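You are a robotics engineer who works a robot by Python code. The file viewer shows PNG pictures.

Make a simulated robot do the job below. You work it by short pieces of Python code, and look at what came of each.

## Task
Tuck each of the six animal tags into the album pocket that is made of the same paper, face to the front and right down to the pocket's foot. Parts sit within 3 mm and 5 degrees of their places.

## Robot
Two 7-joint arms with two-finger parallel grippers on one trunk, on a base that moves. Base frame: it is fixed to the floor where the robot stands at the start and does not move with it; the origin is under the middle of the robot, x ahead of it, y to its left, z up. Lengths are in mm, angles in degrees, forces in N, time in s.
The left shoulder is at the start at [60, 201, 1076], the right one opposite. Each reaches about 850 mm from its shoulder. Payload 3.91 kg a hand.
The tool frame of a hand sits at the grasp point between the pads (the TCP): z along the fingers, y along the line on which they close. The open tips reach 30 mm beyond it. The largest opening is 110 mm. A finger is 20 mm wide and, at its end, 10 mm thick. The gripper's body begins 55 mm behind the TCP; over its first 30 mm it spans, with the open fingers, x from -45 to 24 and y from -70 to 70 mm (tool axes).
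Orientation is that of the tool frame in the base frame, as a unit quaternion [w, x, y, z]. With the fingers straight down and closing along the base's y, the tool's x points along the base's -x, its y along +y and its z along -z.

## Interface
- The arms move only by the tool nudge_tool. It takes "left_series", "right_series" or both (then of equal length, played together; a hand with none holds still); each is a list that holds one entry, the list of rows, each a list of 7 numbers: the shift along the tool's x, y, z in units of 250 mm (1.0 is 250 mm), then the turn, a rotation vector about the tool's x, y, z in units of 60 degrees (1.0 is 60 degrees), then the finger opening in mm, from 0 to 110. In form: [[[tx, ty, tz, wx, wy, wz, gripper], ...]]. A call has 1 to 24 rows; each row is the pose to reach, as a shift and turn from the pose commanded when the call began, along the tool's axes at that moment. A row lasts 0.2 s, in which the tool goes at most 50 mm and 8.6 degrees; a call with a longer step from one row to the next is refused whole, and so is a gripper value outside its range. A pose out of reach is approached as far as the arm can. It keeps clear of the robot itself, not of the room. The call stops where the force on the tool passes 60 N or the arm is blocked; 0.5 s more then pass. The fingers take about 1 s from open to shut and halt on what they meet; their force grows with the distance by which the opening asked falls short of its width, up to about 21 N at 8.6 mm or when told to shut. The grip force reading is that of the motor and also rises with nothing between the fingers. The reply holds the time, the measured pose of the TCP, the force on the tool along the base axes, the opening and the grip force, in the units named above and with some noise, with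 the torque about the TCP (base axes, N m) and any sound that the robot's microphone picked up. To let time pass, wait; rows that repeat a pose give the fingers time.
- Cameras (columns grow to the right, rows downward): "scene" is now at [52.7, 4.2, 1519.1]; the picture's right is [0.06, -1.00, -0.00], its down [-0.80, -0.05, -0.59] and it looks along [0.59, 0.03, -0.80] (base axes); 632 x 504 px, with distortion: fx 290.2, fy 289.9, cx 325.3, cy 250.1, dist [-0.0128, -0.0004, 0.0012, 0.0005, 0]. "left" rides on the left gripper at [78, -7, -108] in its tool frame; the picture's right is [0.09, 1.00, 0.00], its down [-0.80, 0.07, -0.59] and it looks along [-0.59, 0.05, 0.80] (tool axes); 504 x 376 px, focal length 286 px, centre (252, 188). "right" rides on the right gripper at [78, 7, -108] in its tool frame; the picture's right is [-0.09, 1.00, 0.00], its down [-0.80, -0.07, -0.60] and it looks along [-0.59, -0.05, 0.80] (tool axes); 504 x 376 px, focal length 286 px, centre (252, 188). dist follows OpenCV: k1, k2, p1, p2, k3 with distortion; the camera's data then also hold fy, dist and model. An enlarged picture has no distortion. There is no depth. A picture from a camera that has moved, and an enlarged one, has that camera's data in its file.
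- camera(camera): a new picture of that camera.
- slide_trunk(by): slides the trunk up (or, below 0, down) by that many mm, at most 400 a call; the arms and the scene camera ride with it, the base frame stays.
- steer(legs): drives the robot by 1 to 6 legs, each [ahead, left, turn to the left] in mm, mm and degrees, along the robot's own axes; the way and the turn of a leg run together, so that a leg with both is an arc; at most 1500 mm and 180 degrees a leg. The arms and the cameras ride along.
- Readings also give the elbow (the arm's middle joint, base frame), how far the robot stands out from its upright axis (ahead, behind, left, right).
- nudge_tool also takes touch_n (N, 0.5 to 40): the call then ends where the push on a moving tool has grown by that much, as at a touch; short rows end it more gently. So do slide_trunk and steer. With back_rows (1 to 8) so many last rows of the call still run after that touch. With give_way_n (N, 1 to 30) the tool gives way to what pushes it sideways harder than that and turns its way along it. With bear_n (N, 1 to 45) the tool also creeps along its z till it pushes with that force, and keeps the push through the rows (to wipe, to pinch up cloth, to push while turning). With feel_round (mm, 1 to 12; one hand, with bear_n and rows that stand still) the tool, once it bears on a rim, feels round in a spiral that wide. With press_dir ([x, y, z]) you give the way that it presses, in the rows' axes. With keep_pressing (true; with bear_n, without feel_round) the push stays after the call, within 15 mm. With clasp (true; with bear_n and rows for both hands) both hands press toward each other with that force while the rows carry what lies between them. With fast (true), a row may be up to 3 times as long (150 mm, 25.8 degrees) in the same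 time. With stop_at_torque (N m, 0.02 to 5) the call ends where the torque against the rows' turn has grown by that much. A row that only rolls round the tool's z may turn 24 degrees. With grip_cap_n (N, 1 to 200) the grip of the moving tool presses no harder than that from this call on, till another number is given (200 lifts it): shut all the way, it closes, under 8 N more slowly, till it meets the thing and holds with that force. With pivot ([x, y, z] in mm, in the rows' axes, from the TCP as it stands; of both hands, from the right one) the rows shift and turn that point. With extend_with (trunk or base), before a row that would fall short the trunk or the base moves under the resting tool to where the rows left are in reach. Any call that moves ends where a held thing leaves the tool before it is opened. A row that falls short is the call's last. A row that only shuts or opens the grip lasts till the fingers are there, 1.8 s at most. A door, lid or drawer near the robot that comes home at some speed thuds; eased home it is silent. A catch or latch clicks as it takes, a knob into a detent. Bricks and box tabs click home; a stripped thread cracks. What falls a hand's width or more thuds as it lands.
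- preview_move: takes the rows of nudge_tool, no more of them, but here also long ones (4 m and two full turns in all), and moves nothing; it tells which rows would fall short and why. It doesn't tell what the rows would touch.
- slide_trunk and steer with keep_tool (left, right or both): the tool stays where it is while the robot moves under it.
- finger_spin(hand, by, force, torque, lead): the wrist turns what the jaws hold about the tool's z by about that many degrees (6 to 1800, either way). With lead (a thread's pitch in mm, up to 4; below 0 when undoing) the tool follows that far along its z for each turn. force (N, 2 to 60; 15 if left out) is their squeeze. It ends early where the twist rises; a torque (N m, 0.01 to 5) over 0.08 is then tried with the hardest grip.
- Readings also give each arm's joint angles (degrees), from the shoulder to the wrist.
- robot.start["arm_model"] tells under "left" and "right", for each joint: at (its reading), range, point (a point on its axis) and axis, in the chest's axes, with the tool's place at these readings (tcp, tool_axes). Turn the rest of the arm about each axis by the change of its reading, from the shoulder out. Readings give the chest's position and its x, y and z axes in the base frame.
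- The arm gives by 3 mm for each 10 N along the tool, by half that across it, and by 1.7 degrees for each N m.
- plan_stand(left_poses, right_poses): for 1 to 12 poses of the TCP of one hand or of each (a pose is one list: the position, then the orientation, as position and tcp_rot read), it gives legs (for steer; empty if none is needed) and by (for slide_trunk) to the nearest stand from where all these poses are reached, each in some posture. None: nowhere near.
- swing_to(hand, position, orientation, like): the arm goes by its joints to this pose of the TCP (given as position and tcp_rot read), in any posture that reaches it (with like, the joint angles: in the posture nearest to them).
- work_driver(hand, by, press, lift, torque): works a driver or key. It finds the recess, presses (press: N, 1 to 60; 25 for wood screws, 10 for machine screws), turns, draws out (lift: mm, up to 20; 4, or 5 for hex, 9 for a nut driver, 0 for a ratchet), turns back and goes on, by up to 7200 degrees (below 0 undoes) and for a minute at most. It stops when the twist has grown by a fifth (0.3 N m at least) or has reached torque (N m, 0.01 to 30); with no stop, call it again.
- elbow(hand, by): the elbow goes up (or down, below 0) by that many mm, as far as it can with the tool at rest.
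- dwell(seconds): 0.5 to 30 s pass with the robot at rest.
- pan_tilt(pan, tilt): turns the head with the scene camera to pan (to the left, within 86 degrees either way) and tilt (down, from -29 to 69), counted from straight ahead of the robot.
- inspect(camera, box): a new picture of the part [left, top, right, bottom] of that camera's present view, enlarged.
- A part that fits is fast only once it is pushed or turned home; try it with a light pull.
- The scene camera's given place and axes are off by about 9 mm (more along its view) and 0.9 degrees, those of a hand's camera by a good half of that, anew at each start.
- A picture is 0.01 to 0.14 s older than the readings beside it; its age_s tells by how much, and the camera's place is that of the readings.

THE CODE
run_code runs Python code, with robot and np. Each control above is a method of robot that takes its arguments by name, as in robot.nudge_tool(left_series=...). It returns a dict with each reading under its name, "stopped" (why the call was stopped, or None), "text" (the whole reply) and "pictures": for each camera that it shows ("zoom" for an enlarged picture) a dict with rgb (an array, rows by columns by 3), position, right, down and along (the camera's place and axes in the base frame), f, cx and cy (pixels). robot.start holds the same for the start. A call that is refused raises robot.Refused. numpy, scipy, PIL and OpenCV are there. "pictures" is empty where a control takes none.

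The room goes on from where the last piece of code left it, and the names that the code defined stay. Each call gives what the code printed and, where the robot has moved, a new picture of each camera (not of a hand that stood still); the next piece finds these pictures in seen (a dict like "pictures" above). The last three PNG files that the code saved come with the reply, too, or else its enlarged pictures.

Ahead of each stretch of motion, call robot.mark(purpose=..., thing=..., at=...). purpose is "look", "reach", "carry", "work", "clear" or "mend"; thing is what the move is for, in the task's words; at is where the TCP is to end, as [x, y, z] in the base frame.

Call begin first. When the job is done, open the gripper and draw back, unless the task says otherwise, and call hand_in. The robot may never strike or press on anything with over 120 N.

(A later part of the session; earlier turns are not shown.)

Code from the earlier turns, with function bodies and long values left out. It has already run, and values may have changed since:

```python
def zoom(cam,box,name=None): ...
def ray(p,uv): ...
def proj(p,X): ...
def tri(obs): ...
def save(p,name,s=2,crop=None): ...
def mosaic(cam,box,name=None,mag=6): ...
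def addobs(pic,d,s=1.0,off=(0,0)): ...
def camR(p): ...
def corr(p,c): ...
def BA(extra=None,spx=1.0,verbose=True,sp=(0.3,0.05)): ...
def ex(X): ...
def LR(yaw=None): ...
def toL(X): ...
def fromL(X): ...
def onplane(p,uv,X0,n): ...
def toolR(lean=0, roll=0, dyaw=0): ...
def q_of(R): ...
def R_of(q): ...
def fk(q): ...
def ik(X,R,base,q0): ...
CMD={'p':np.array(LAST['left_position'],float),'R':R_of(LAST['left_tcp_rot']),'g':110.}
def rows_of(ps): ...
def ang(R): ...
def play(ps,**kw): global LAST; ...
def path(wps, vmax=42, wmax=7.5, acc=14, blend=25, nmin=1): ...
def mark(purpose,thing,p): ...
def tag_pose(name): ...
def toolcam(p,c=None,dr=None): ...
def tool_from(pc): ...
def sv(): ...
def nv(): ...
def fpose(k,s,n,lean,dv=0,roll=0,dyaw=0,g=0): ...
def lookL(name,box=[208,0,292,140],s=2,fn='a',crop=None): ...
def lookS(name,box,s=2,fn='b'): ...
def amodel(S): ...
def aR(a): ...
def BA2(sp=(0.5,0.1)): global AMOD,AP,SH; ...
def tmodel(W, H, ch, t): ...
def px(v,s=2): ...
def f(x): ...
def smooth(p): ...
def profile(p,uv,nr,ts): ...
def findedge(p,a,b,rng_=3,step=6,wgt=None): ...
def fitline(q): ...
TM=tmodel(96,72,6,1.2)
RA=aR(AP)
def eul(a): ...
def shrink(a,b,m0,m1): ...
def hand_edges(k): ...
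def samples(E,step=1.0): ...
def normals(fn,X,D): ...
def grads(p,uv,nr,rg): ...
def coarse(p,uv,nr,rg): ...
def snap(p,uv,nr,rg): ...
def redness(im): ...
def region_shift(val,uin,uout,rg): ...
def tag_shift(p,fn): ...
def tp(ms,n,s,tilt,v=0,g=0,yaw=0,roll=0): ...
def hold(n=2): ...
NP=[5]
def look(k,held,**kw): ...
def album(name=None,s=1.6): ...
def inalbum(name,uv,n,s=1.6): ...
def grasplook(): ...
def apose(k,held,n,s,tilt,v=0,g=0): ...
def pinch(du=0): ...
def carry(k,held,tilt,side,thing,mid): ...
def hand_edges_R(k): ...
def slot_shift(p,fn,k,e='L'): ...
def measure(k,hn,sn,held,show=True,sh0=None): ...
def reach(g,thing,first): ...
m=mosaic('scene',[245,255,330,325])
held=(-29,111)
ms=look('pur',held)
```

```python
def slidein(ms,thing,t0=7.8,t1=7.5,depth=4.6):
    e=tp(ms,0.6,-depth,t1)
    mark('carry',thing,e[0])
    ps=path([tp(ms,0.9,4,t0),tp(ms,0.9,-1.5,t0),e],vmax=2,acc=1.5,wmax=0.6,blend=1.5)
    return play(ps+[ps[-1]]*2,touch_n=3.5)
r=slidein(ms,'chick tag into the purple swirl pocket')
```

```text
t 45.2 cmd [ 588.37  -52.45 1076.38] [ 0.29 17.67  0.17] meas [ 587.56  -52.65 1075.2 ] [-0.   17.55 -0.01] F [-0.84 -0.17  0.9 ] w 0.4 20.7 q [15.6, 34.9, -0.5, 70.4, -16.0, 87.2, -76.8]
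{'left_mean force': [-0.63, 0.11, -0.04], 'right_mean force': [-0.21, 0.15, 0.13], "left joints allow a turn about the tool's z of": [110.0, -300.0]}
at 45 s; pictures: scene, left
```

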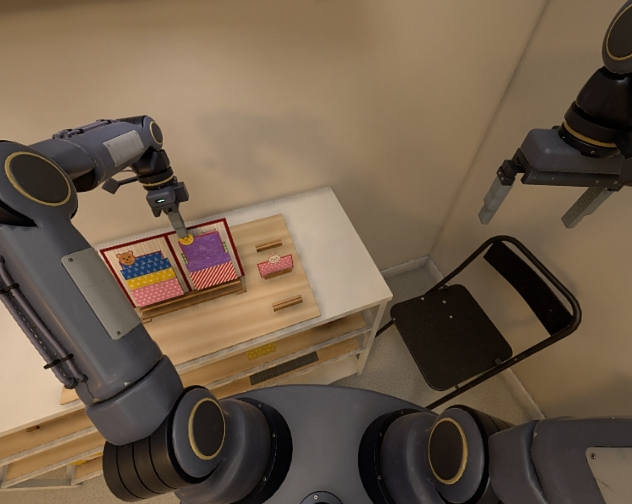

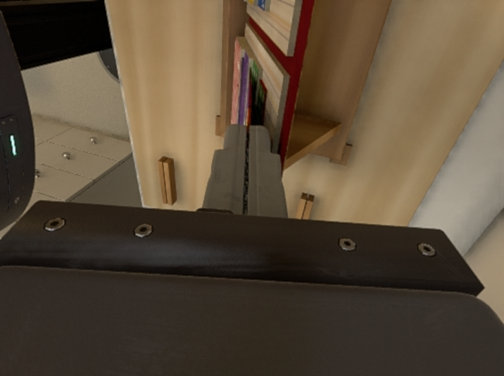

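```python
held=(-28.4,110.8);ms=look('pur',held)
print('rear finger back',ms['p']+ms['R']@[0,11.4,25],ms['p']+ms['R']@[0,15.3,8])
```

```text
shift [-3 -1] shift [-1 -1] n pts [261, 44, 74] rms [0.61, 0.77, 0.25] tool corr [ 0.55 -0.27 -0.53  0.04  0.33 -0.06] tag in tool [-28.35   0.28 113.47] [0.22 0.   0.02]
FOOT vs mouth wall (n,v,s) [ 0.34 -0.65 -8.81] tilt,yaw,roll [-7.12 -0.09 -0.03] L [ 0.41 41.35 -8.82] R [  0.27 -42.65  -8.8 ]
true minus commanded foot (n,v,s) [ 0.57 -2.69 -0.21]
rear finger back [ -2.9  -43.24 162.63] [ -1.21 -43.23 179.99]
at 45 s; pictures: a.png
```

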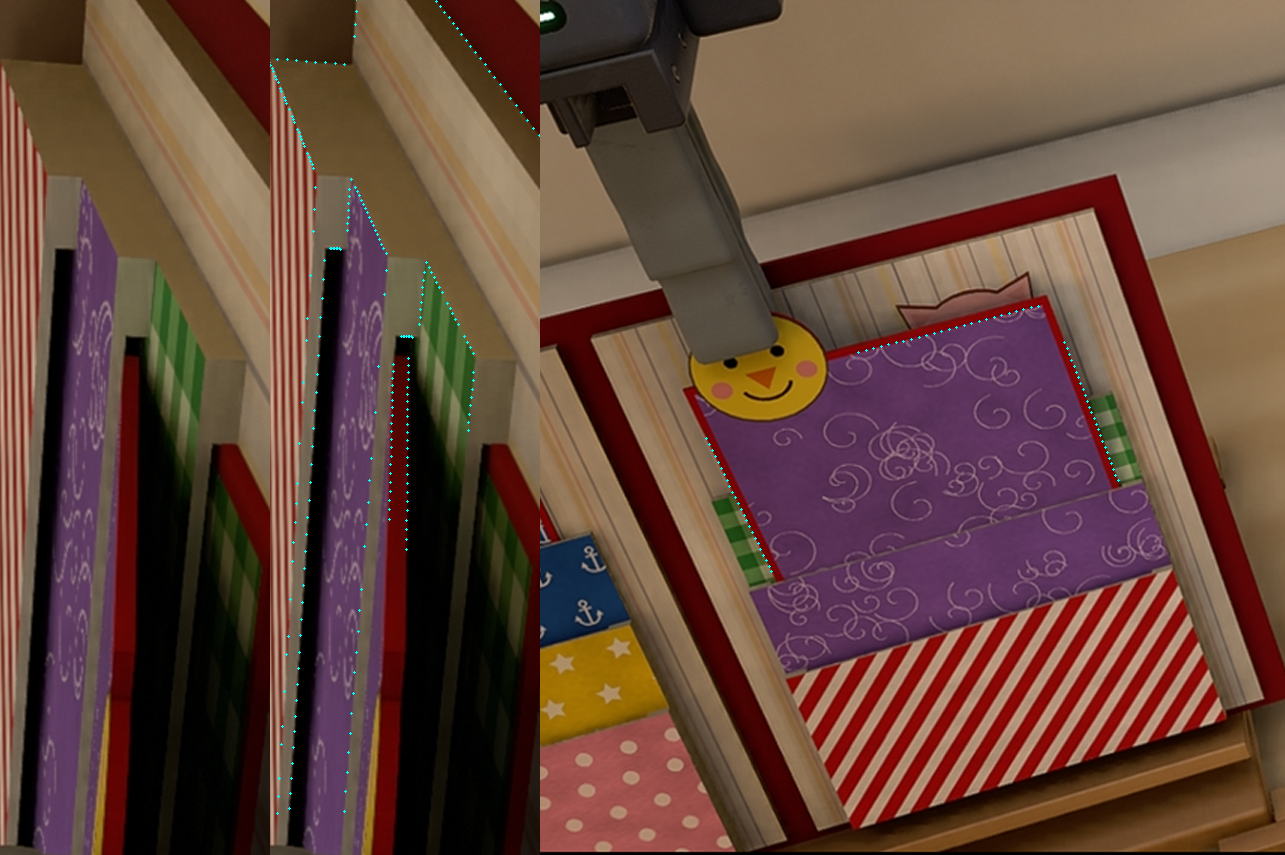

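```python
def release(thing,w=5.0,dn=-0.5):
    p=CMD['p']+RA@[dn,0,0];mark('clear',thing,p)
    return play([(p,CMD['R'],w)]*4)
r=release('chick tag')
m=album('Sa3',1.3)
```

```text
t 46.6 cmd [ 587.92  -52.45 1076.6 ] [ 0.29 17.67  0.17] meas [ 587.81  -52.38 1077.1 ] [-0.   17.55 -0.01] F [-0.04  0.41 -0.6 ] w 4.4 0.5 q [15.5, 34.8, -0.5, 70.3, -16.0, 87.5, -76.9]
{'left_mean force': [0.73, 0.46, -0.15], 'right_mean force': [-0.18, 0.06, 0.36], "left joints allow a turn about the tool's z of": [110.0, -300.0]}
at 47 s; pictures: scene, left, b.png
```

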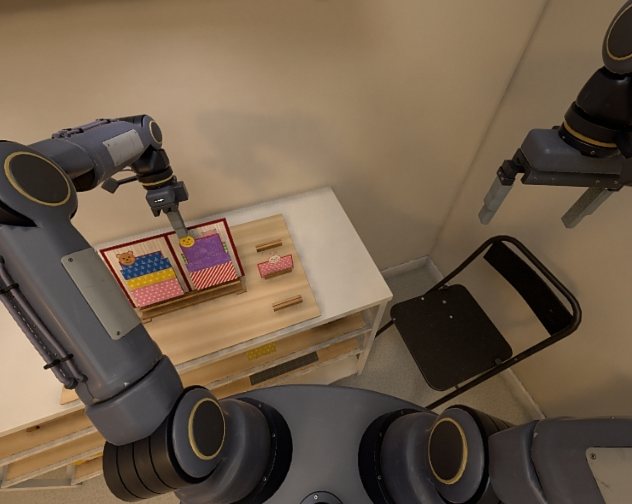

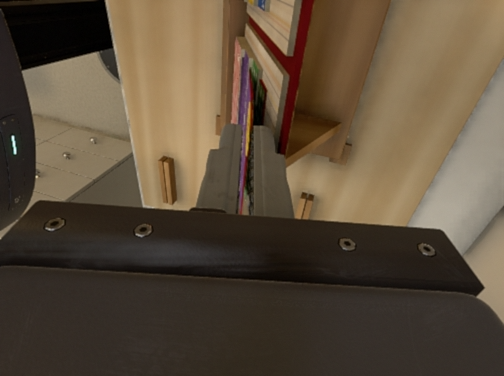

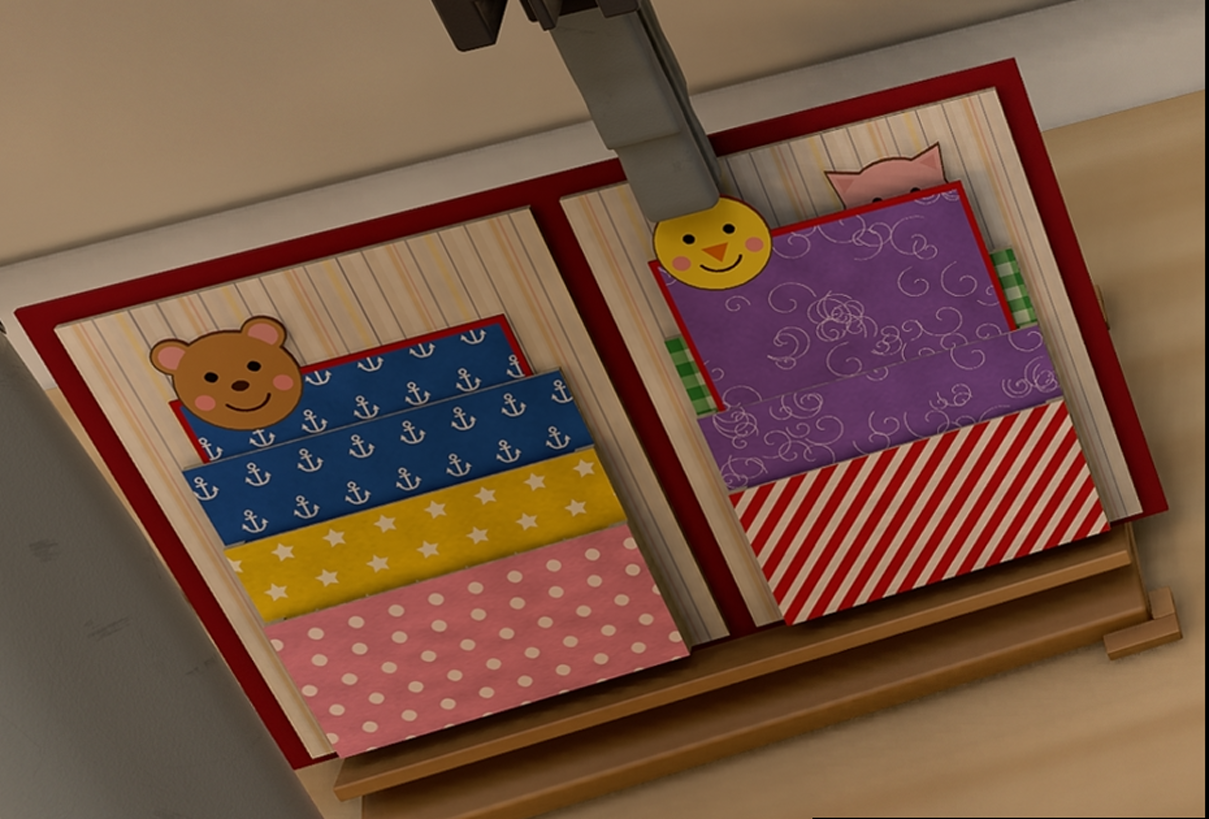

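```python
up=CMD['p']+RA@[-1,0,22];mark('clear','chick tag',up)
r=play(path([(up,CMD['R'],5)],acc=4,vmax=10))
```

```text
t 47.9 cmd [ 596.41  -52.46 1096.91] [ 0.29 17.67  0.17] meas [ 595.94  -52.15 1097.7 ] [-0.   17.55 -0.01] F [0.41 0.04 0.  ] w 4.5 0.0 q [15.0, 35.1, -0.3, 66.0, -15.9, 91.5, -77.3]
{"left joints allow a turn about the tool's z of": [100.0, -290.0]}
at 48 s; pictures: scene, left
```

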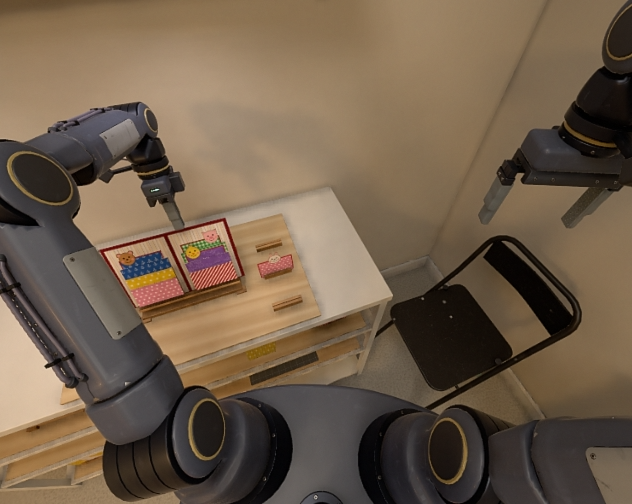

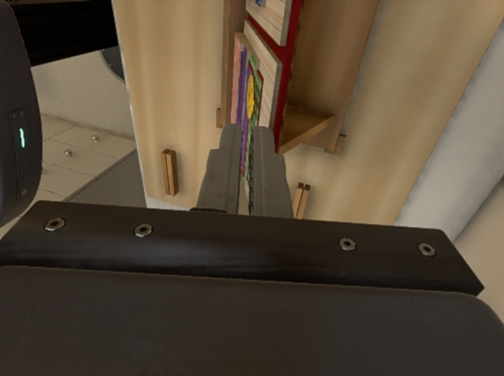

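```python
m=album('Sa3',1.3)
```

```text
at 48 s; pictures: b.png
```

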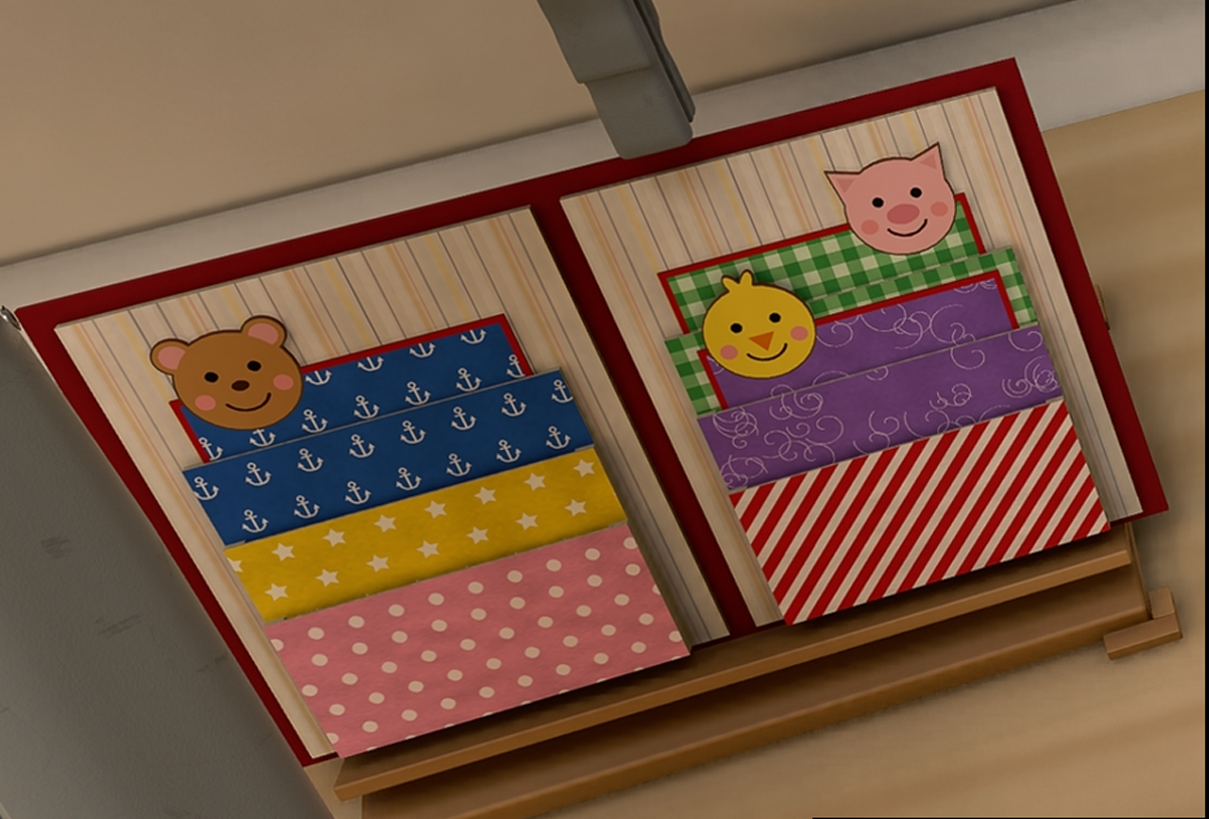

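```python
print(inalbum('Sa3',(696,352),-4.2,1.3),inalbum('Sa3',(997,270),-3,1.3))
r=reach([513.5,198,980.7],'cat tag (yellow star paper)',[])
```

```text
[ -4.2  -23.78 104.32] [  -3.   -119.42  104.03]
[ 586.  -47. 1068.] [ 581.  -32. 1066.] [ 574.   -8. 1062.] [ 564.   26. 1058.] [ 554.   61. 1053.] [ 543.   97. 1049.] [ 533.  133. 1044.] [ 523.  167. 1039.] [ 516.  190. 1022.] [514. 198. 995.] [513. 198. 970.] [513. 198. 956.] [513. 198. 951.] every row is in reach
t 51.0 cmd [513.5 198.  980.7] [0.2  0.   0.15] meas [513.02 197.8  980.5 ] [-0.03  0.4   0.11] F [-0.09  0.72 -0.6 ] w 19.4 0.2 q [46.5, 23.4, -8.0, 92.7, -11.6, 48.7, -113.2]
{"left joints allow a turn about the tool's z of": [70.0, -340.0]}
at 51 s; pictures: scene, left
```

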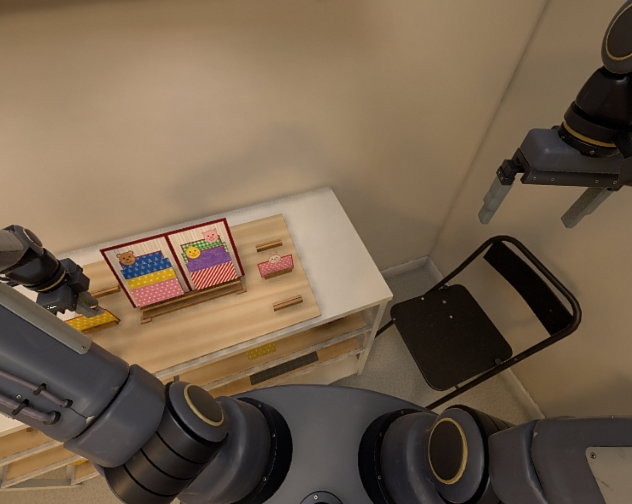

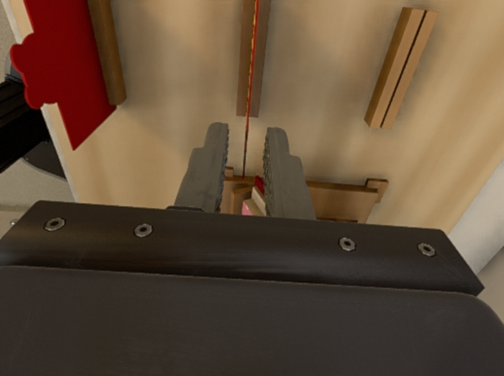

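```python
grasplook()
```

```text
top edge middle (x,y) in tool [(65, -0.7), (62, -0.7), (59, -0.6), (55, -0.7), (52, -0.6), (49, -0.6), (45, -0.6), (41, -0.6), (38, -0.6), (34, -0.6), (29, -0.6), (25, -0.6), (21, -0.6), (16, -0.5), (12, -0.4), (7, -0.1), (2, -0.3), (-4, -0.3), (-9, -0.3), (-15, -0.3), (-21, -0.2), (-26, 11.2), (-32, 13.2)]
at 51 s; pictures: a.png
```

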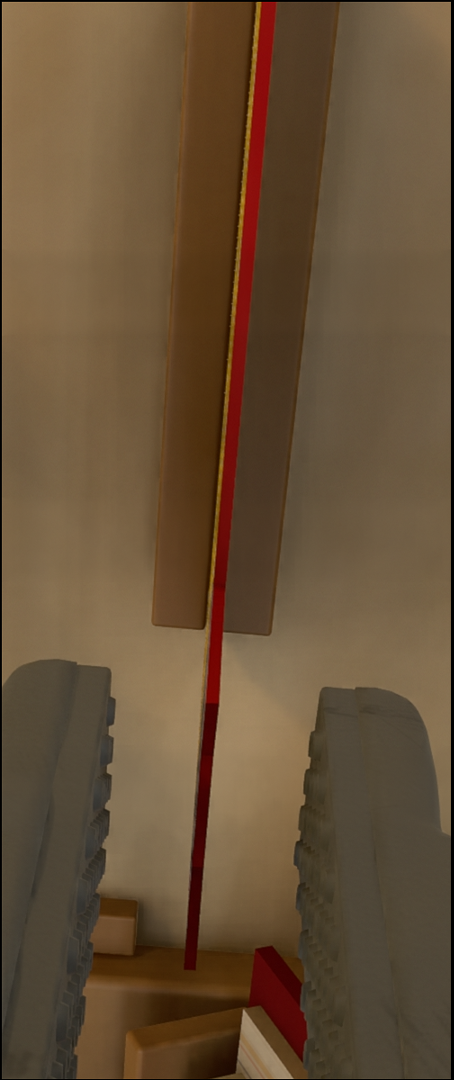

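```python
r=pinch(-0.4)
held=(28.3,110)
r=carry('yel',held,7.5,1,'cat tag to the yellow star pocket',[(fromL([528,175,1078]),toolR(6),0)])
```

```text
t 52.2 cmd [513.1 198.  980.7] [0.2  0.   0.15] meas [513.06 198.09 980.2 ] [-0.03  0.19 -0.31] F [-0.07  0.21 -0.2 ] w 0.2 21.1 q [46.8, 23.4, -7.9, 92.8, -11.3, 48.5, -113.6]
{'left_mean force': [-0.26, -0.14, -0.06], 'right_mean force': [-0.27, -0.11, -0.03], "left joints allow a turn about the tool's z of": [70.0, -340.0]}
[ -1. 238. -27.] 876; [ -7. 238. -14.] 891; [-17. 236.   7.] 914; [-28. 226.  34.] 944; [-35. 204.  59.] 969; [-32. 171.  72.] 979; [-28. 137.  83.] 988; [-25. 108.  92.] 994; [-18.  89.  94.] 993; [-11.  77.  92.] 988; [-9. 73. 91.] 987; every row is in reach
t 54.8 cmd [ 589.52   33.36 1091.55] [ 0.25 17.2   0.15] meas [ 587.45   33.42 1091.9 ] [ 0.03 17.32 -0.27] F [-0.3   0.05 -1.  ] w 0.2 21.3 q [23.1, 31.7, -3.1, 67.5, -16.4, 89.9, -87.9]
{"left joints allow a turn about the tool's z of": [90.0, -310.0]}
at 55 s; pictures: scene, left
```

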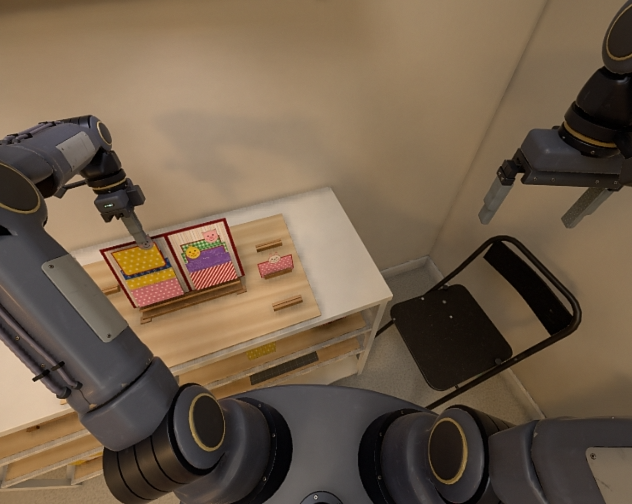

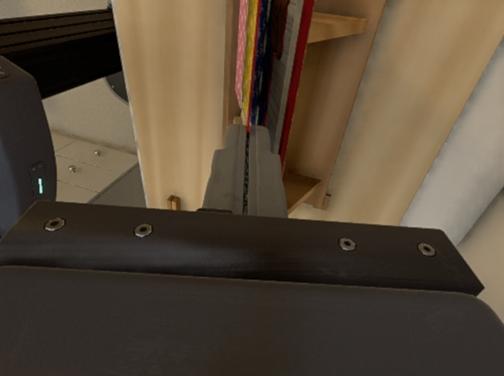

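```python
ms=look('yel',held)
```

```text
shift [ 3 -1] shift [0. 0.] n pts [110, 51, 126] rms [0.28, 0.71, 0.26] tool corr [-0.37 -0.08 -0.27  0.    0.19 -0.01] tag in tool [ 26.85   0.65 110.14] [ 0.05 -0.04  0.52]
FOOT vs mouth wall (n,v,s) [-4.39 -0.69 10.27] tilt,yaw,roll [-7.87 -0.04  0.24] L [-4.39 41.31 10.44] R [ -4.4  -42.69  10.09]
true minus commanded foot (n,v,s) [ 0.64 -1.74  1.2 ]
at 55 s; pictures: a.png
```

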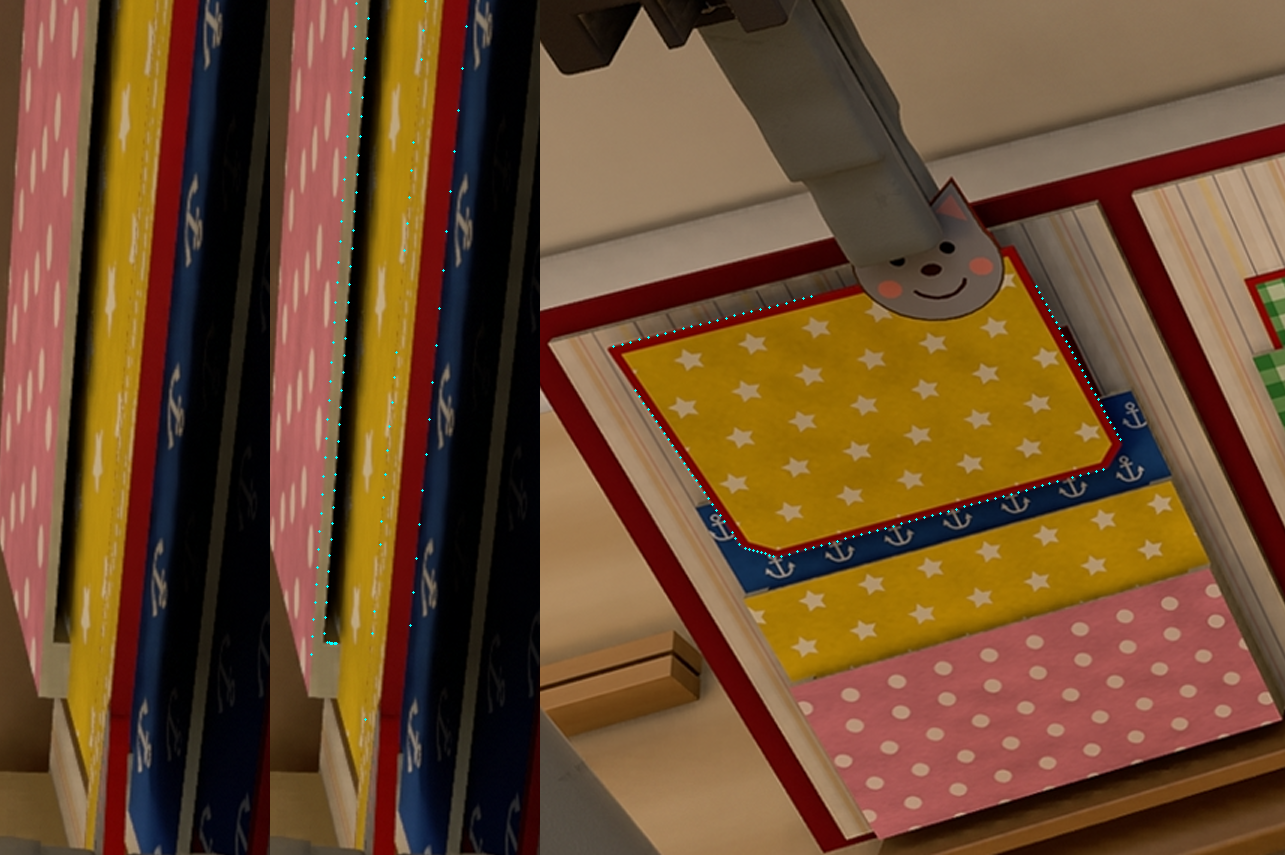

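```python
r=slidein(ms,'cat tag into the yellow star pocket',t0=7.6,t1=7.3,depth=5)
```

```text
t 57.4 cmd [ 588.61   34.51 1075.39] [ 0.3  17.77 -0.07] meas [ 587.72   35.09 1076.1 ] [ 0.1  17.66 -0.4 ] F [-0.66  0.31  0.8 ] w 0.2 20.9 q [23.7, 32.8, -3.2, 68.6, -16.3, 87.9, -87.8]
{'left_mean force': [-0.5, -0.41, 0.73], 'right_mean force': [0.21, -0.37, -0.15], "left joints allow a turn about the tool's z of": [90.0, -310.0]}
at 57 s; pictures: scene, left
```

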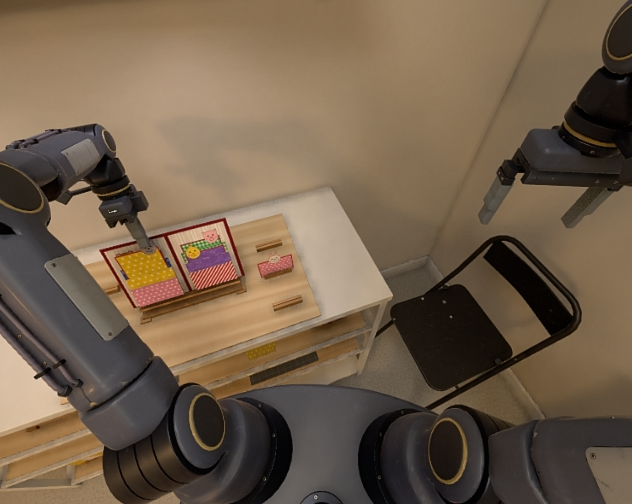

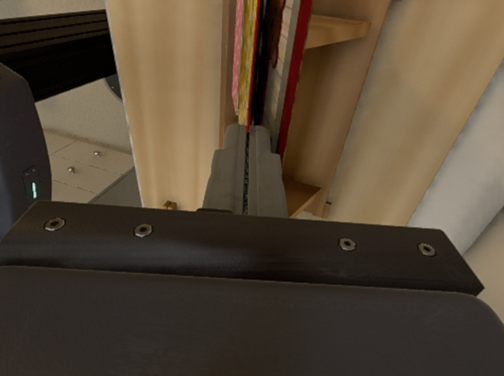

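```python
held=(26.9,110.1);ms=look('yel',held)
print('rear finger back',ms['p']+ms['R']@[0,11.4,25],ms['p']+ms['R']@[0,15.3,8])
```

```text
shift [-5  0] shift [0. 0.] n pts [193, 22, 71] rms [0.47, 0.28, 0.21] tool corr [ 0.87  0.05 -0.35  0.01  0.18 -0.05] tag in tool [ 27.13   0.34 113.15] [ 0.21 -0.01  0.54]
FOOT vs mouth wall (n,v,s) [ 0.96  0.25 -7.5 ] tilt,yaw,roll [-7.18  0.05  0.26] L [ 0.9  42.25 -7.32] R [  1.02 -41.75  -7.69]
true minus commanded foot (n,v,s) [ 0.91 -1.75  1.73]
rear finger back [ -2.4   44.57 163.77] [ -0.72  44.66 181.13]
at 57 s; pictures: a.png
```

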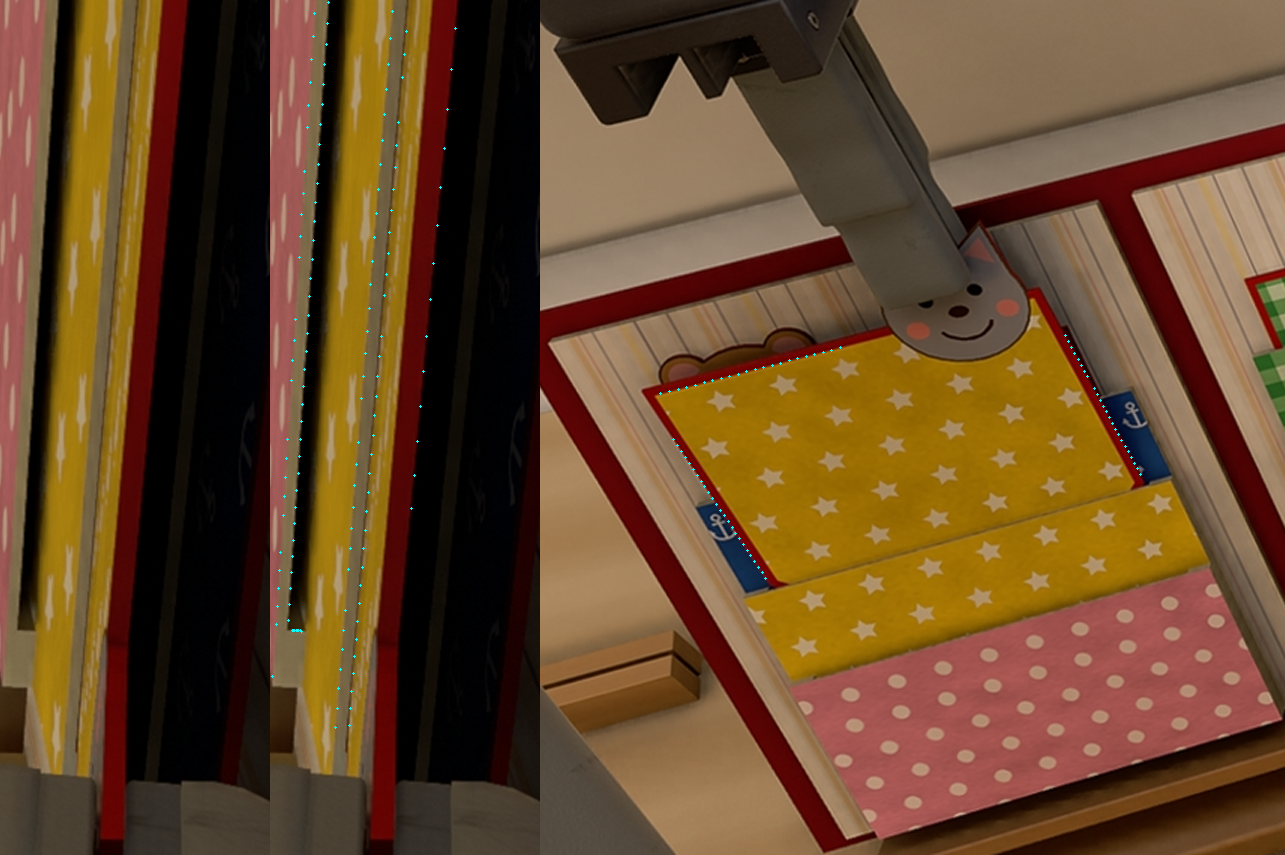

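```python
def letgo(thing,dn=-0.8,w=5.0,rise=24):
    p=CMD['p']+RA@[dn,0,0];R=CMD['R'];mark('clear',thing,p+RA@[-1,0,rise])
    return play([(p,R,w)]*4+[(p+RA@[-1,0,rise]*f,R,w) for f in(.1,.35,.68,.92,1)])
r=letgo('cat tag')
```

```text
t 60.3 cmd [ 597.24   34.5  1097.86] [ 0.3  17.77 -0.07] meas [ 597.3    33.59 1098.1 ] [-0.03 17.72 -0.17] F [ 0.02 -0.51  0.9 ] w 4.6 0.1 q [23.0, 33.2, -3.0, 63.9, -16.3, 92.4, -88.3]
{"left joints allow a turn about the tool's z of": [90.0, -300.0]}
at 60 s; pictures: scene, left
```

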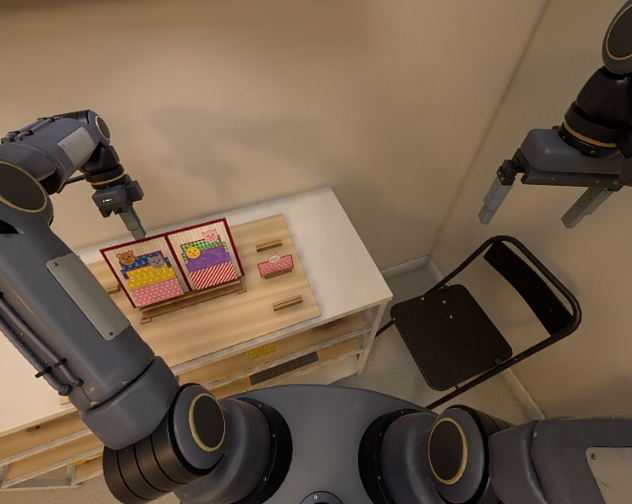

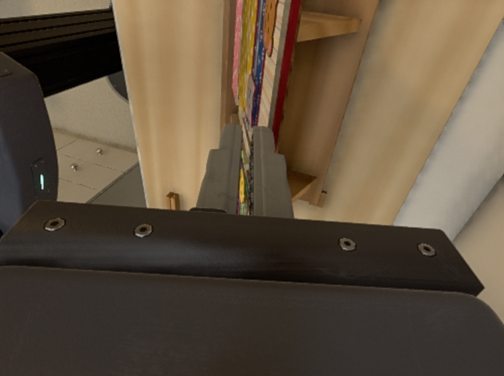

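```python
m=album('Sa4',1.3)
```

```text
at 60 s; pictures: b.png
```

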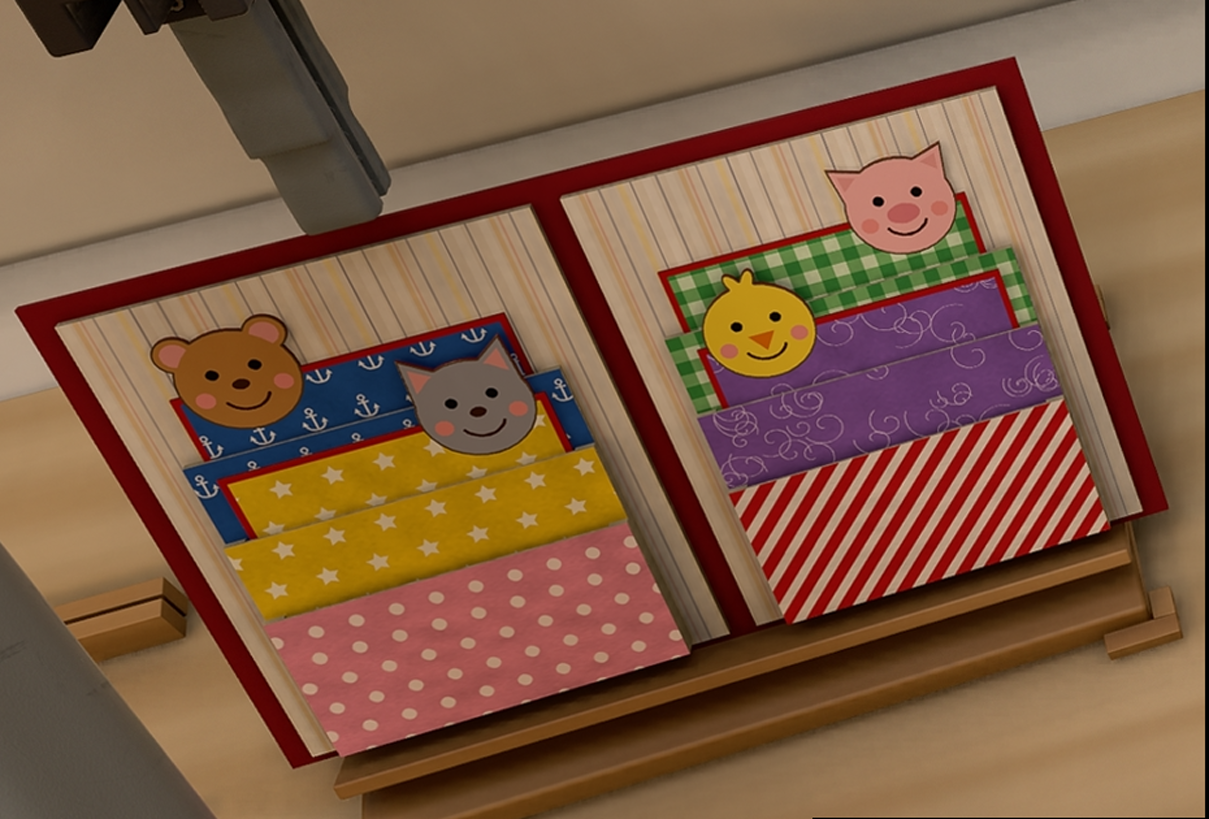

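```python
print(inalbum('Sa4',(215,481),-4.2,1.3),inalbum('Sa4',(546,392),-3,1.3),inalbum('Sa4',(184,468),-3,1.3))
r=reach([408.3,225.6,980.7],'frog tag (red stripe paper)',[])
```

```text
[ -4.2  119.02 104.58] [ -3.    22.57 103.94] [ -3.   125.29 110.91]
[ 584.   39. 1069.] [ 573.   50. 1066.] [ 556.   68. 1063.] [ 532.   94. 1059.] [ 507.  121. 1054.] [ 481.  148. 1049.] [ 456.  175. 1044.] [ 431.  202. 1039.] [ 414.  219. 1023.] [408. 226. 996.] [408. 226. 971.] [408. 226. 956.] [408. 226. 951.] every row is in reach
t 63.2 cmd [408.3 225.6 980.7] [0.2  0.   0.15] meas [407.05 226.23 979.7 ] [ 0.13  0.29 -0.55] F [ 1.11 -0.68  0.4 ] w 21.1 0.1 q [52.3, 13.6, -15.4, 107.8, -6.4, 41.0, -128.7]
{"left joints allow a turn about the tool's z of": [50.0, -360.0]}
at 63 s; pictures: scene, left
```

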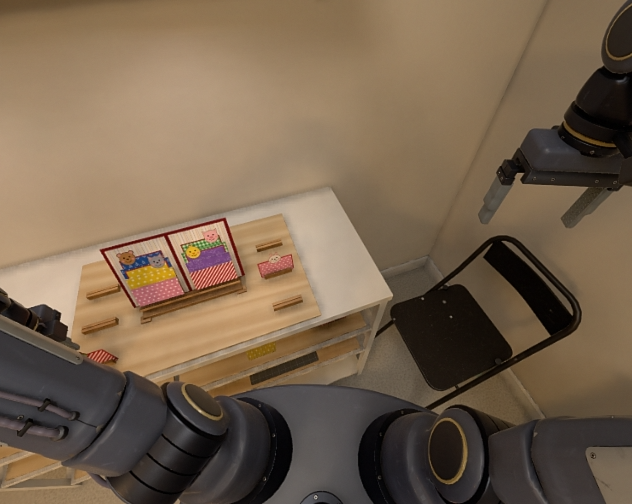

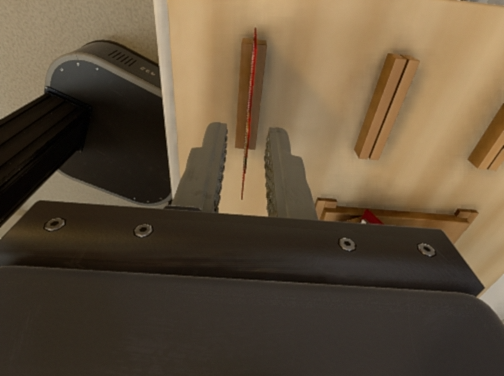

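```python
grasplook()
```

```text
top edge middle (x,y) in tool [(55, -0.8), (52, -0.3), (49, 0.1), (45, 0.3), (41, 0.3), (38, 0.2), (34, 0.2), (30, 0.2), (25, 0.3), (21, 0.2), (16, 0.3), (12, 0.4), (7, 0.7), (2, 0.8), (-4, 0.6), (-9, 0.5), (-21, 0.7), (-27, 0.1), (-34, 0.1)]
at 63 s; pictures: a.png
```

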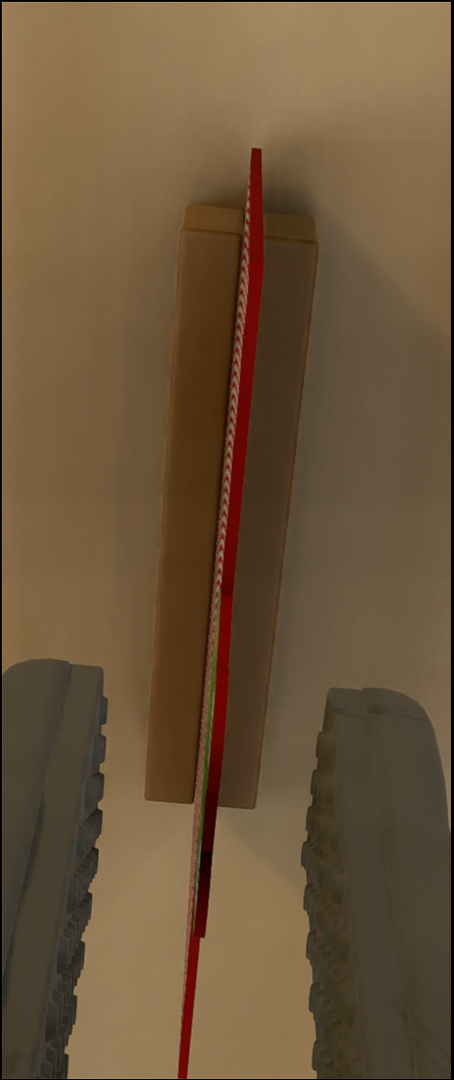

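```python
r=pinch(0.0)
held=(0,109.7)
r=carry('red',held,7.5,1,'frog tag to the red stripe pocket',[(fromL([438,160,1075]),toolR(5),0)])
```

```text
t 64.8 cmd [408.3 225.6 980.7] [0.2  0.   0.15] meas [406.82 226.06 980.3 ] [0.06 0.07 0.09] F [ 0.29 -0.75  0.5 ] w 0.2 20.9 q [52.0, 13.4, -15.4, 108.2, -6.7, 40.4, -128.3]
{'left_mean force': [-0.05, 0.14, 0.02], 'right_mean force': [-0.15, -0.04, 0.07], "left joints allow a turn about the tool's z of": [50.0, -360.0]}
[-96. 238. -71.] 877; [-103.  238.  -57.] 893; [-111.  232.  -36.] 915; [-114.  209.  -13.] 938; [-113.  177.   10.] 957; [-104.  143.   24.] 966; [-89. 107.  32.] 968; [-74.  71.  41.] 969; [-59.  35.  49.] 970; [-45.  -1.  58.] 972; [-32. -31.  65.] 973; [-22. -52.  66.] 969; [-14. -64.  64.] 964; [-12. -69.  63.] 962; every row is in reach
t 68.0 cmd [ 574.67  -80.33 1067.21] [ 0.25 17.2   0.15] meas [ 573.15  -81.15 1067.  ] [ 0.08 17.29  0.06] F [-0.24  1.05 -0.2 ] w 0.2 20.8 q [14.0, 34.2, 1.9, 75.1, -16.7, 84.0, -72.2]
{"left joints allow a turn about the tool's z of": [110.0, -300.0]}
at 68 s; pictures: scene, left
```

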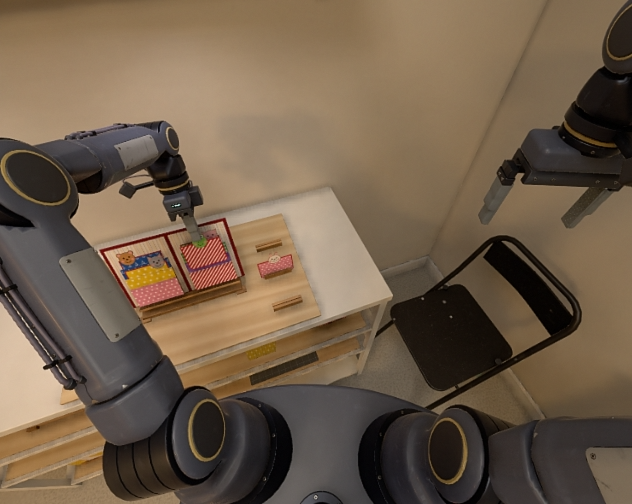

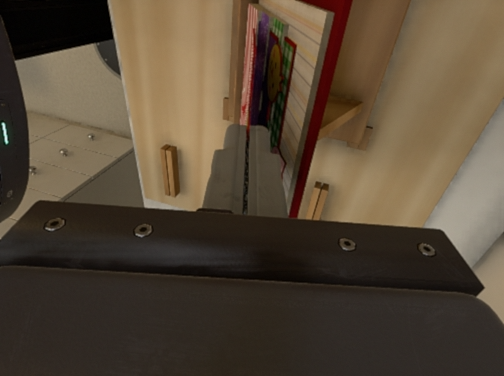

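```python
ms=look('red',held)
```

```text
shift [-11  -7] shift [-5 24] n pts [125, 24, 120] rms [0.54, 0.66, 0.6] tool corr [ 1.3  -0.58  0.46 -0.06  0.31 -0.11] tag in tool [ -1.63  -0.19 109.58] [ 0.51  0.01 -0.12]
FOOT vs mouth wall (n,v,s) [-6.55 -1.77  9.91] tilt,yaw,roll [-7.21 -0.12 -0.27] L [-6.44 40.23  9.72] R [ -6.67 -43.77  10.09]
true minus commanded foot (n,v,s) [-0.66 -2.64  0.7 ]
at 68 s; pictures: a.png
```

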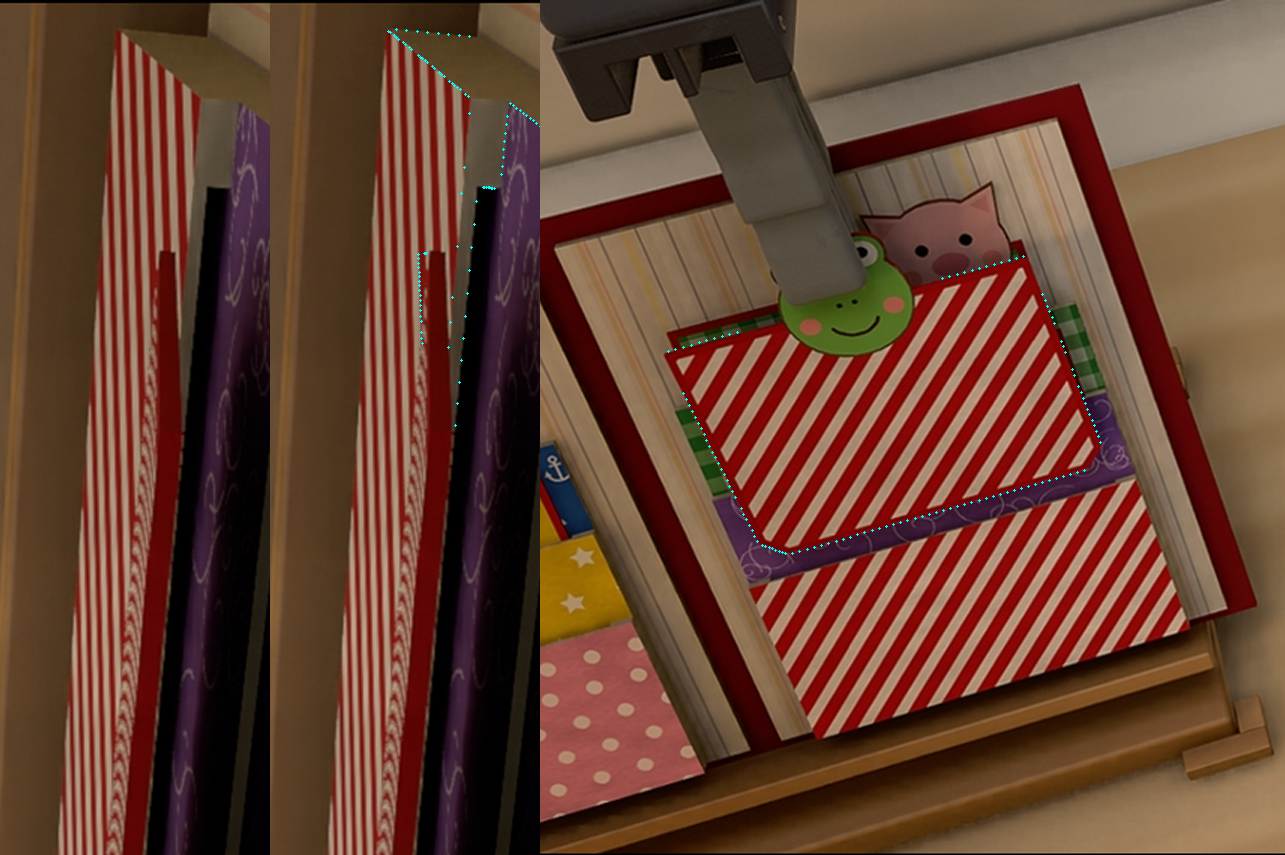

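```python
_ts=tag_shift
tag_shift=lambda p,fn:np.array([(250+159+.5)/1.5-.5,252/1.5])-fn(TM['CL'])
held=(-1.7,109.6)
ms=measure('red','L%d'%NP[0],'S%d'%NP[0],held)
tag_shift=_ts
```

```text
shift [-11  -7] shift [ 0.87 -1.59] n pts [125, 59, 118] rms [0.55, 0.53, 0.35] tool corr [ 1.37 -0.6   0.24 -0.05  0.34 -0.07] tag in tool [ -1.42   0.64 109.81] [-0.04 -0.   -0.08]
FOOT vs mouth wall (n,v,s) [-5.63 -1.59  9.57] tilt,yaw,roll [-7.74 -0.11 -0.23] L [-5.53 40.41  9.41] R [ -5.73 -43.59   9.72]
true minus commanded foot (n,v,s) [-0.59 -2.67  0.47]
at 68 s; pictures: a.png
```

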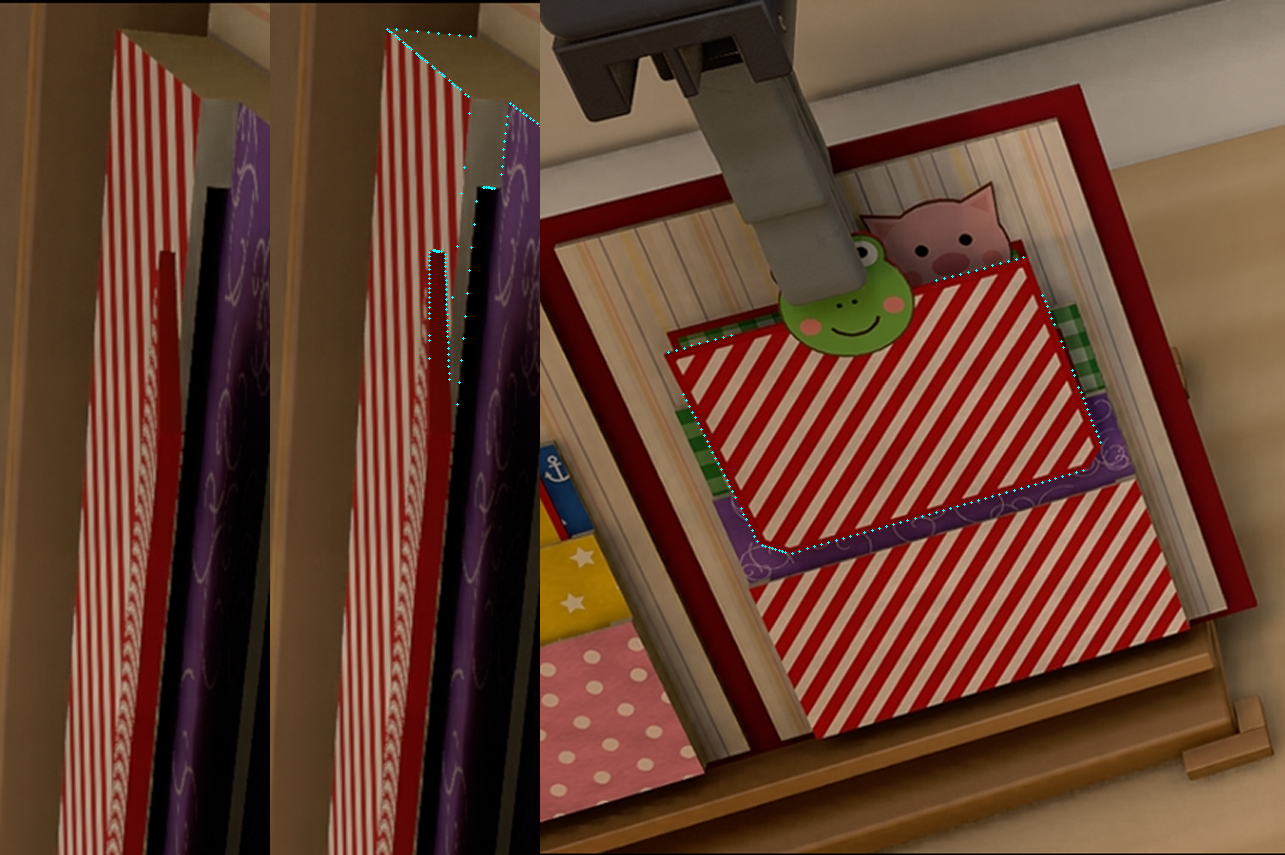

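```python
r=slidein(ms,'frog tag into the red stripe pocket',t0=7.9,t1=7.6,depth=4.8)
```

```text
t 70.6 cmd [ 574.41  -79.17 1051.49] [ 0.36 17.33  0.41] meas [ 573.55  -79.29 1052.4 ] [-0.01 17.39 -0.03] F [-1.74 -0.13 -0.5 ] w 0.2 21.2 q [14.6, 35.4, 1.6, 75.9, -16.8, 82.0, -72.3]
{'left_mean force': [-0.51, -0.05, 0.31], 'right_mean force': [-0.38, 0.07, 0.29], "left joints allow a turn about the tool's z of": [110.0, -300.0]}
at 71 s; pictures: scene, left
```

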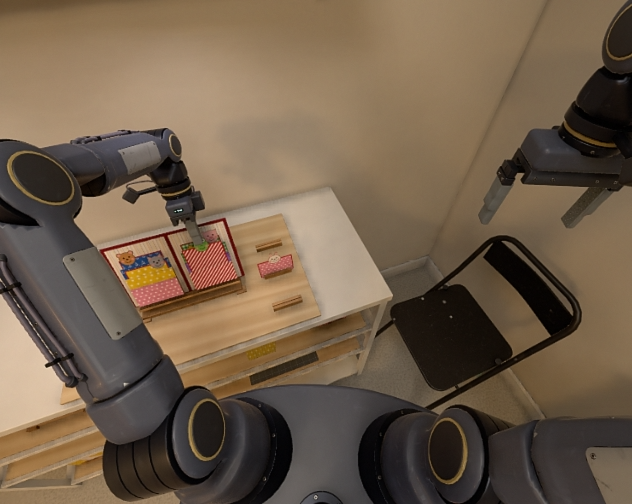

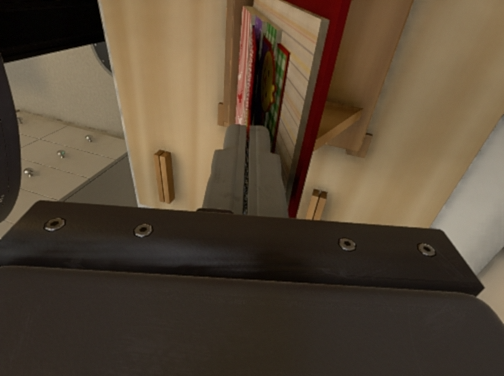

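```python
held=(-1.4,109.8);tag_shift=lambda p,fn:np.array([-3.,0]);ms=look('red',held);tag_shift=_ts
print('rear finger back',ms['p']+ms['R']@[0,11.4,25],ms['p']+ms['R']@[0,15.3,8])
```

```text
shift [-6 -8] shift [-3.  0.] n pts [144, 44, 75] rms [0.71, 0.34, 0.36] tool corr [ 1.01 -0.81 -0.15 -0.02  0.3   0.17] tag in tool [ -1.3   -0.22 109.48] [ 0.58 -0.   -0.18]
FOOT vs mouth wall (n,v,s) [ 0.36 -0.32 -4.23] tilt,yaw,roll [-7.1   0.22 -0.24] L [ 0.22 41.68 -4.42] R [  0.49 -42.32  -4.03]
true minus commanded foot (n,v,s) [ 0.07 -3.11  0.83]
rear finger back [ -5.46 -69.88 135.32] [ -3.86 -69.85 152.69]
at 71 s; pictures: a.png
```

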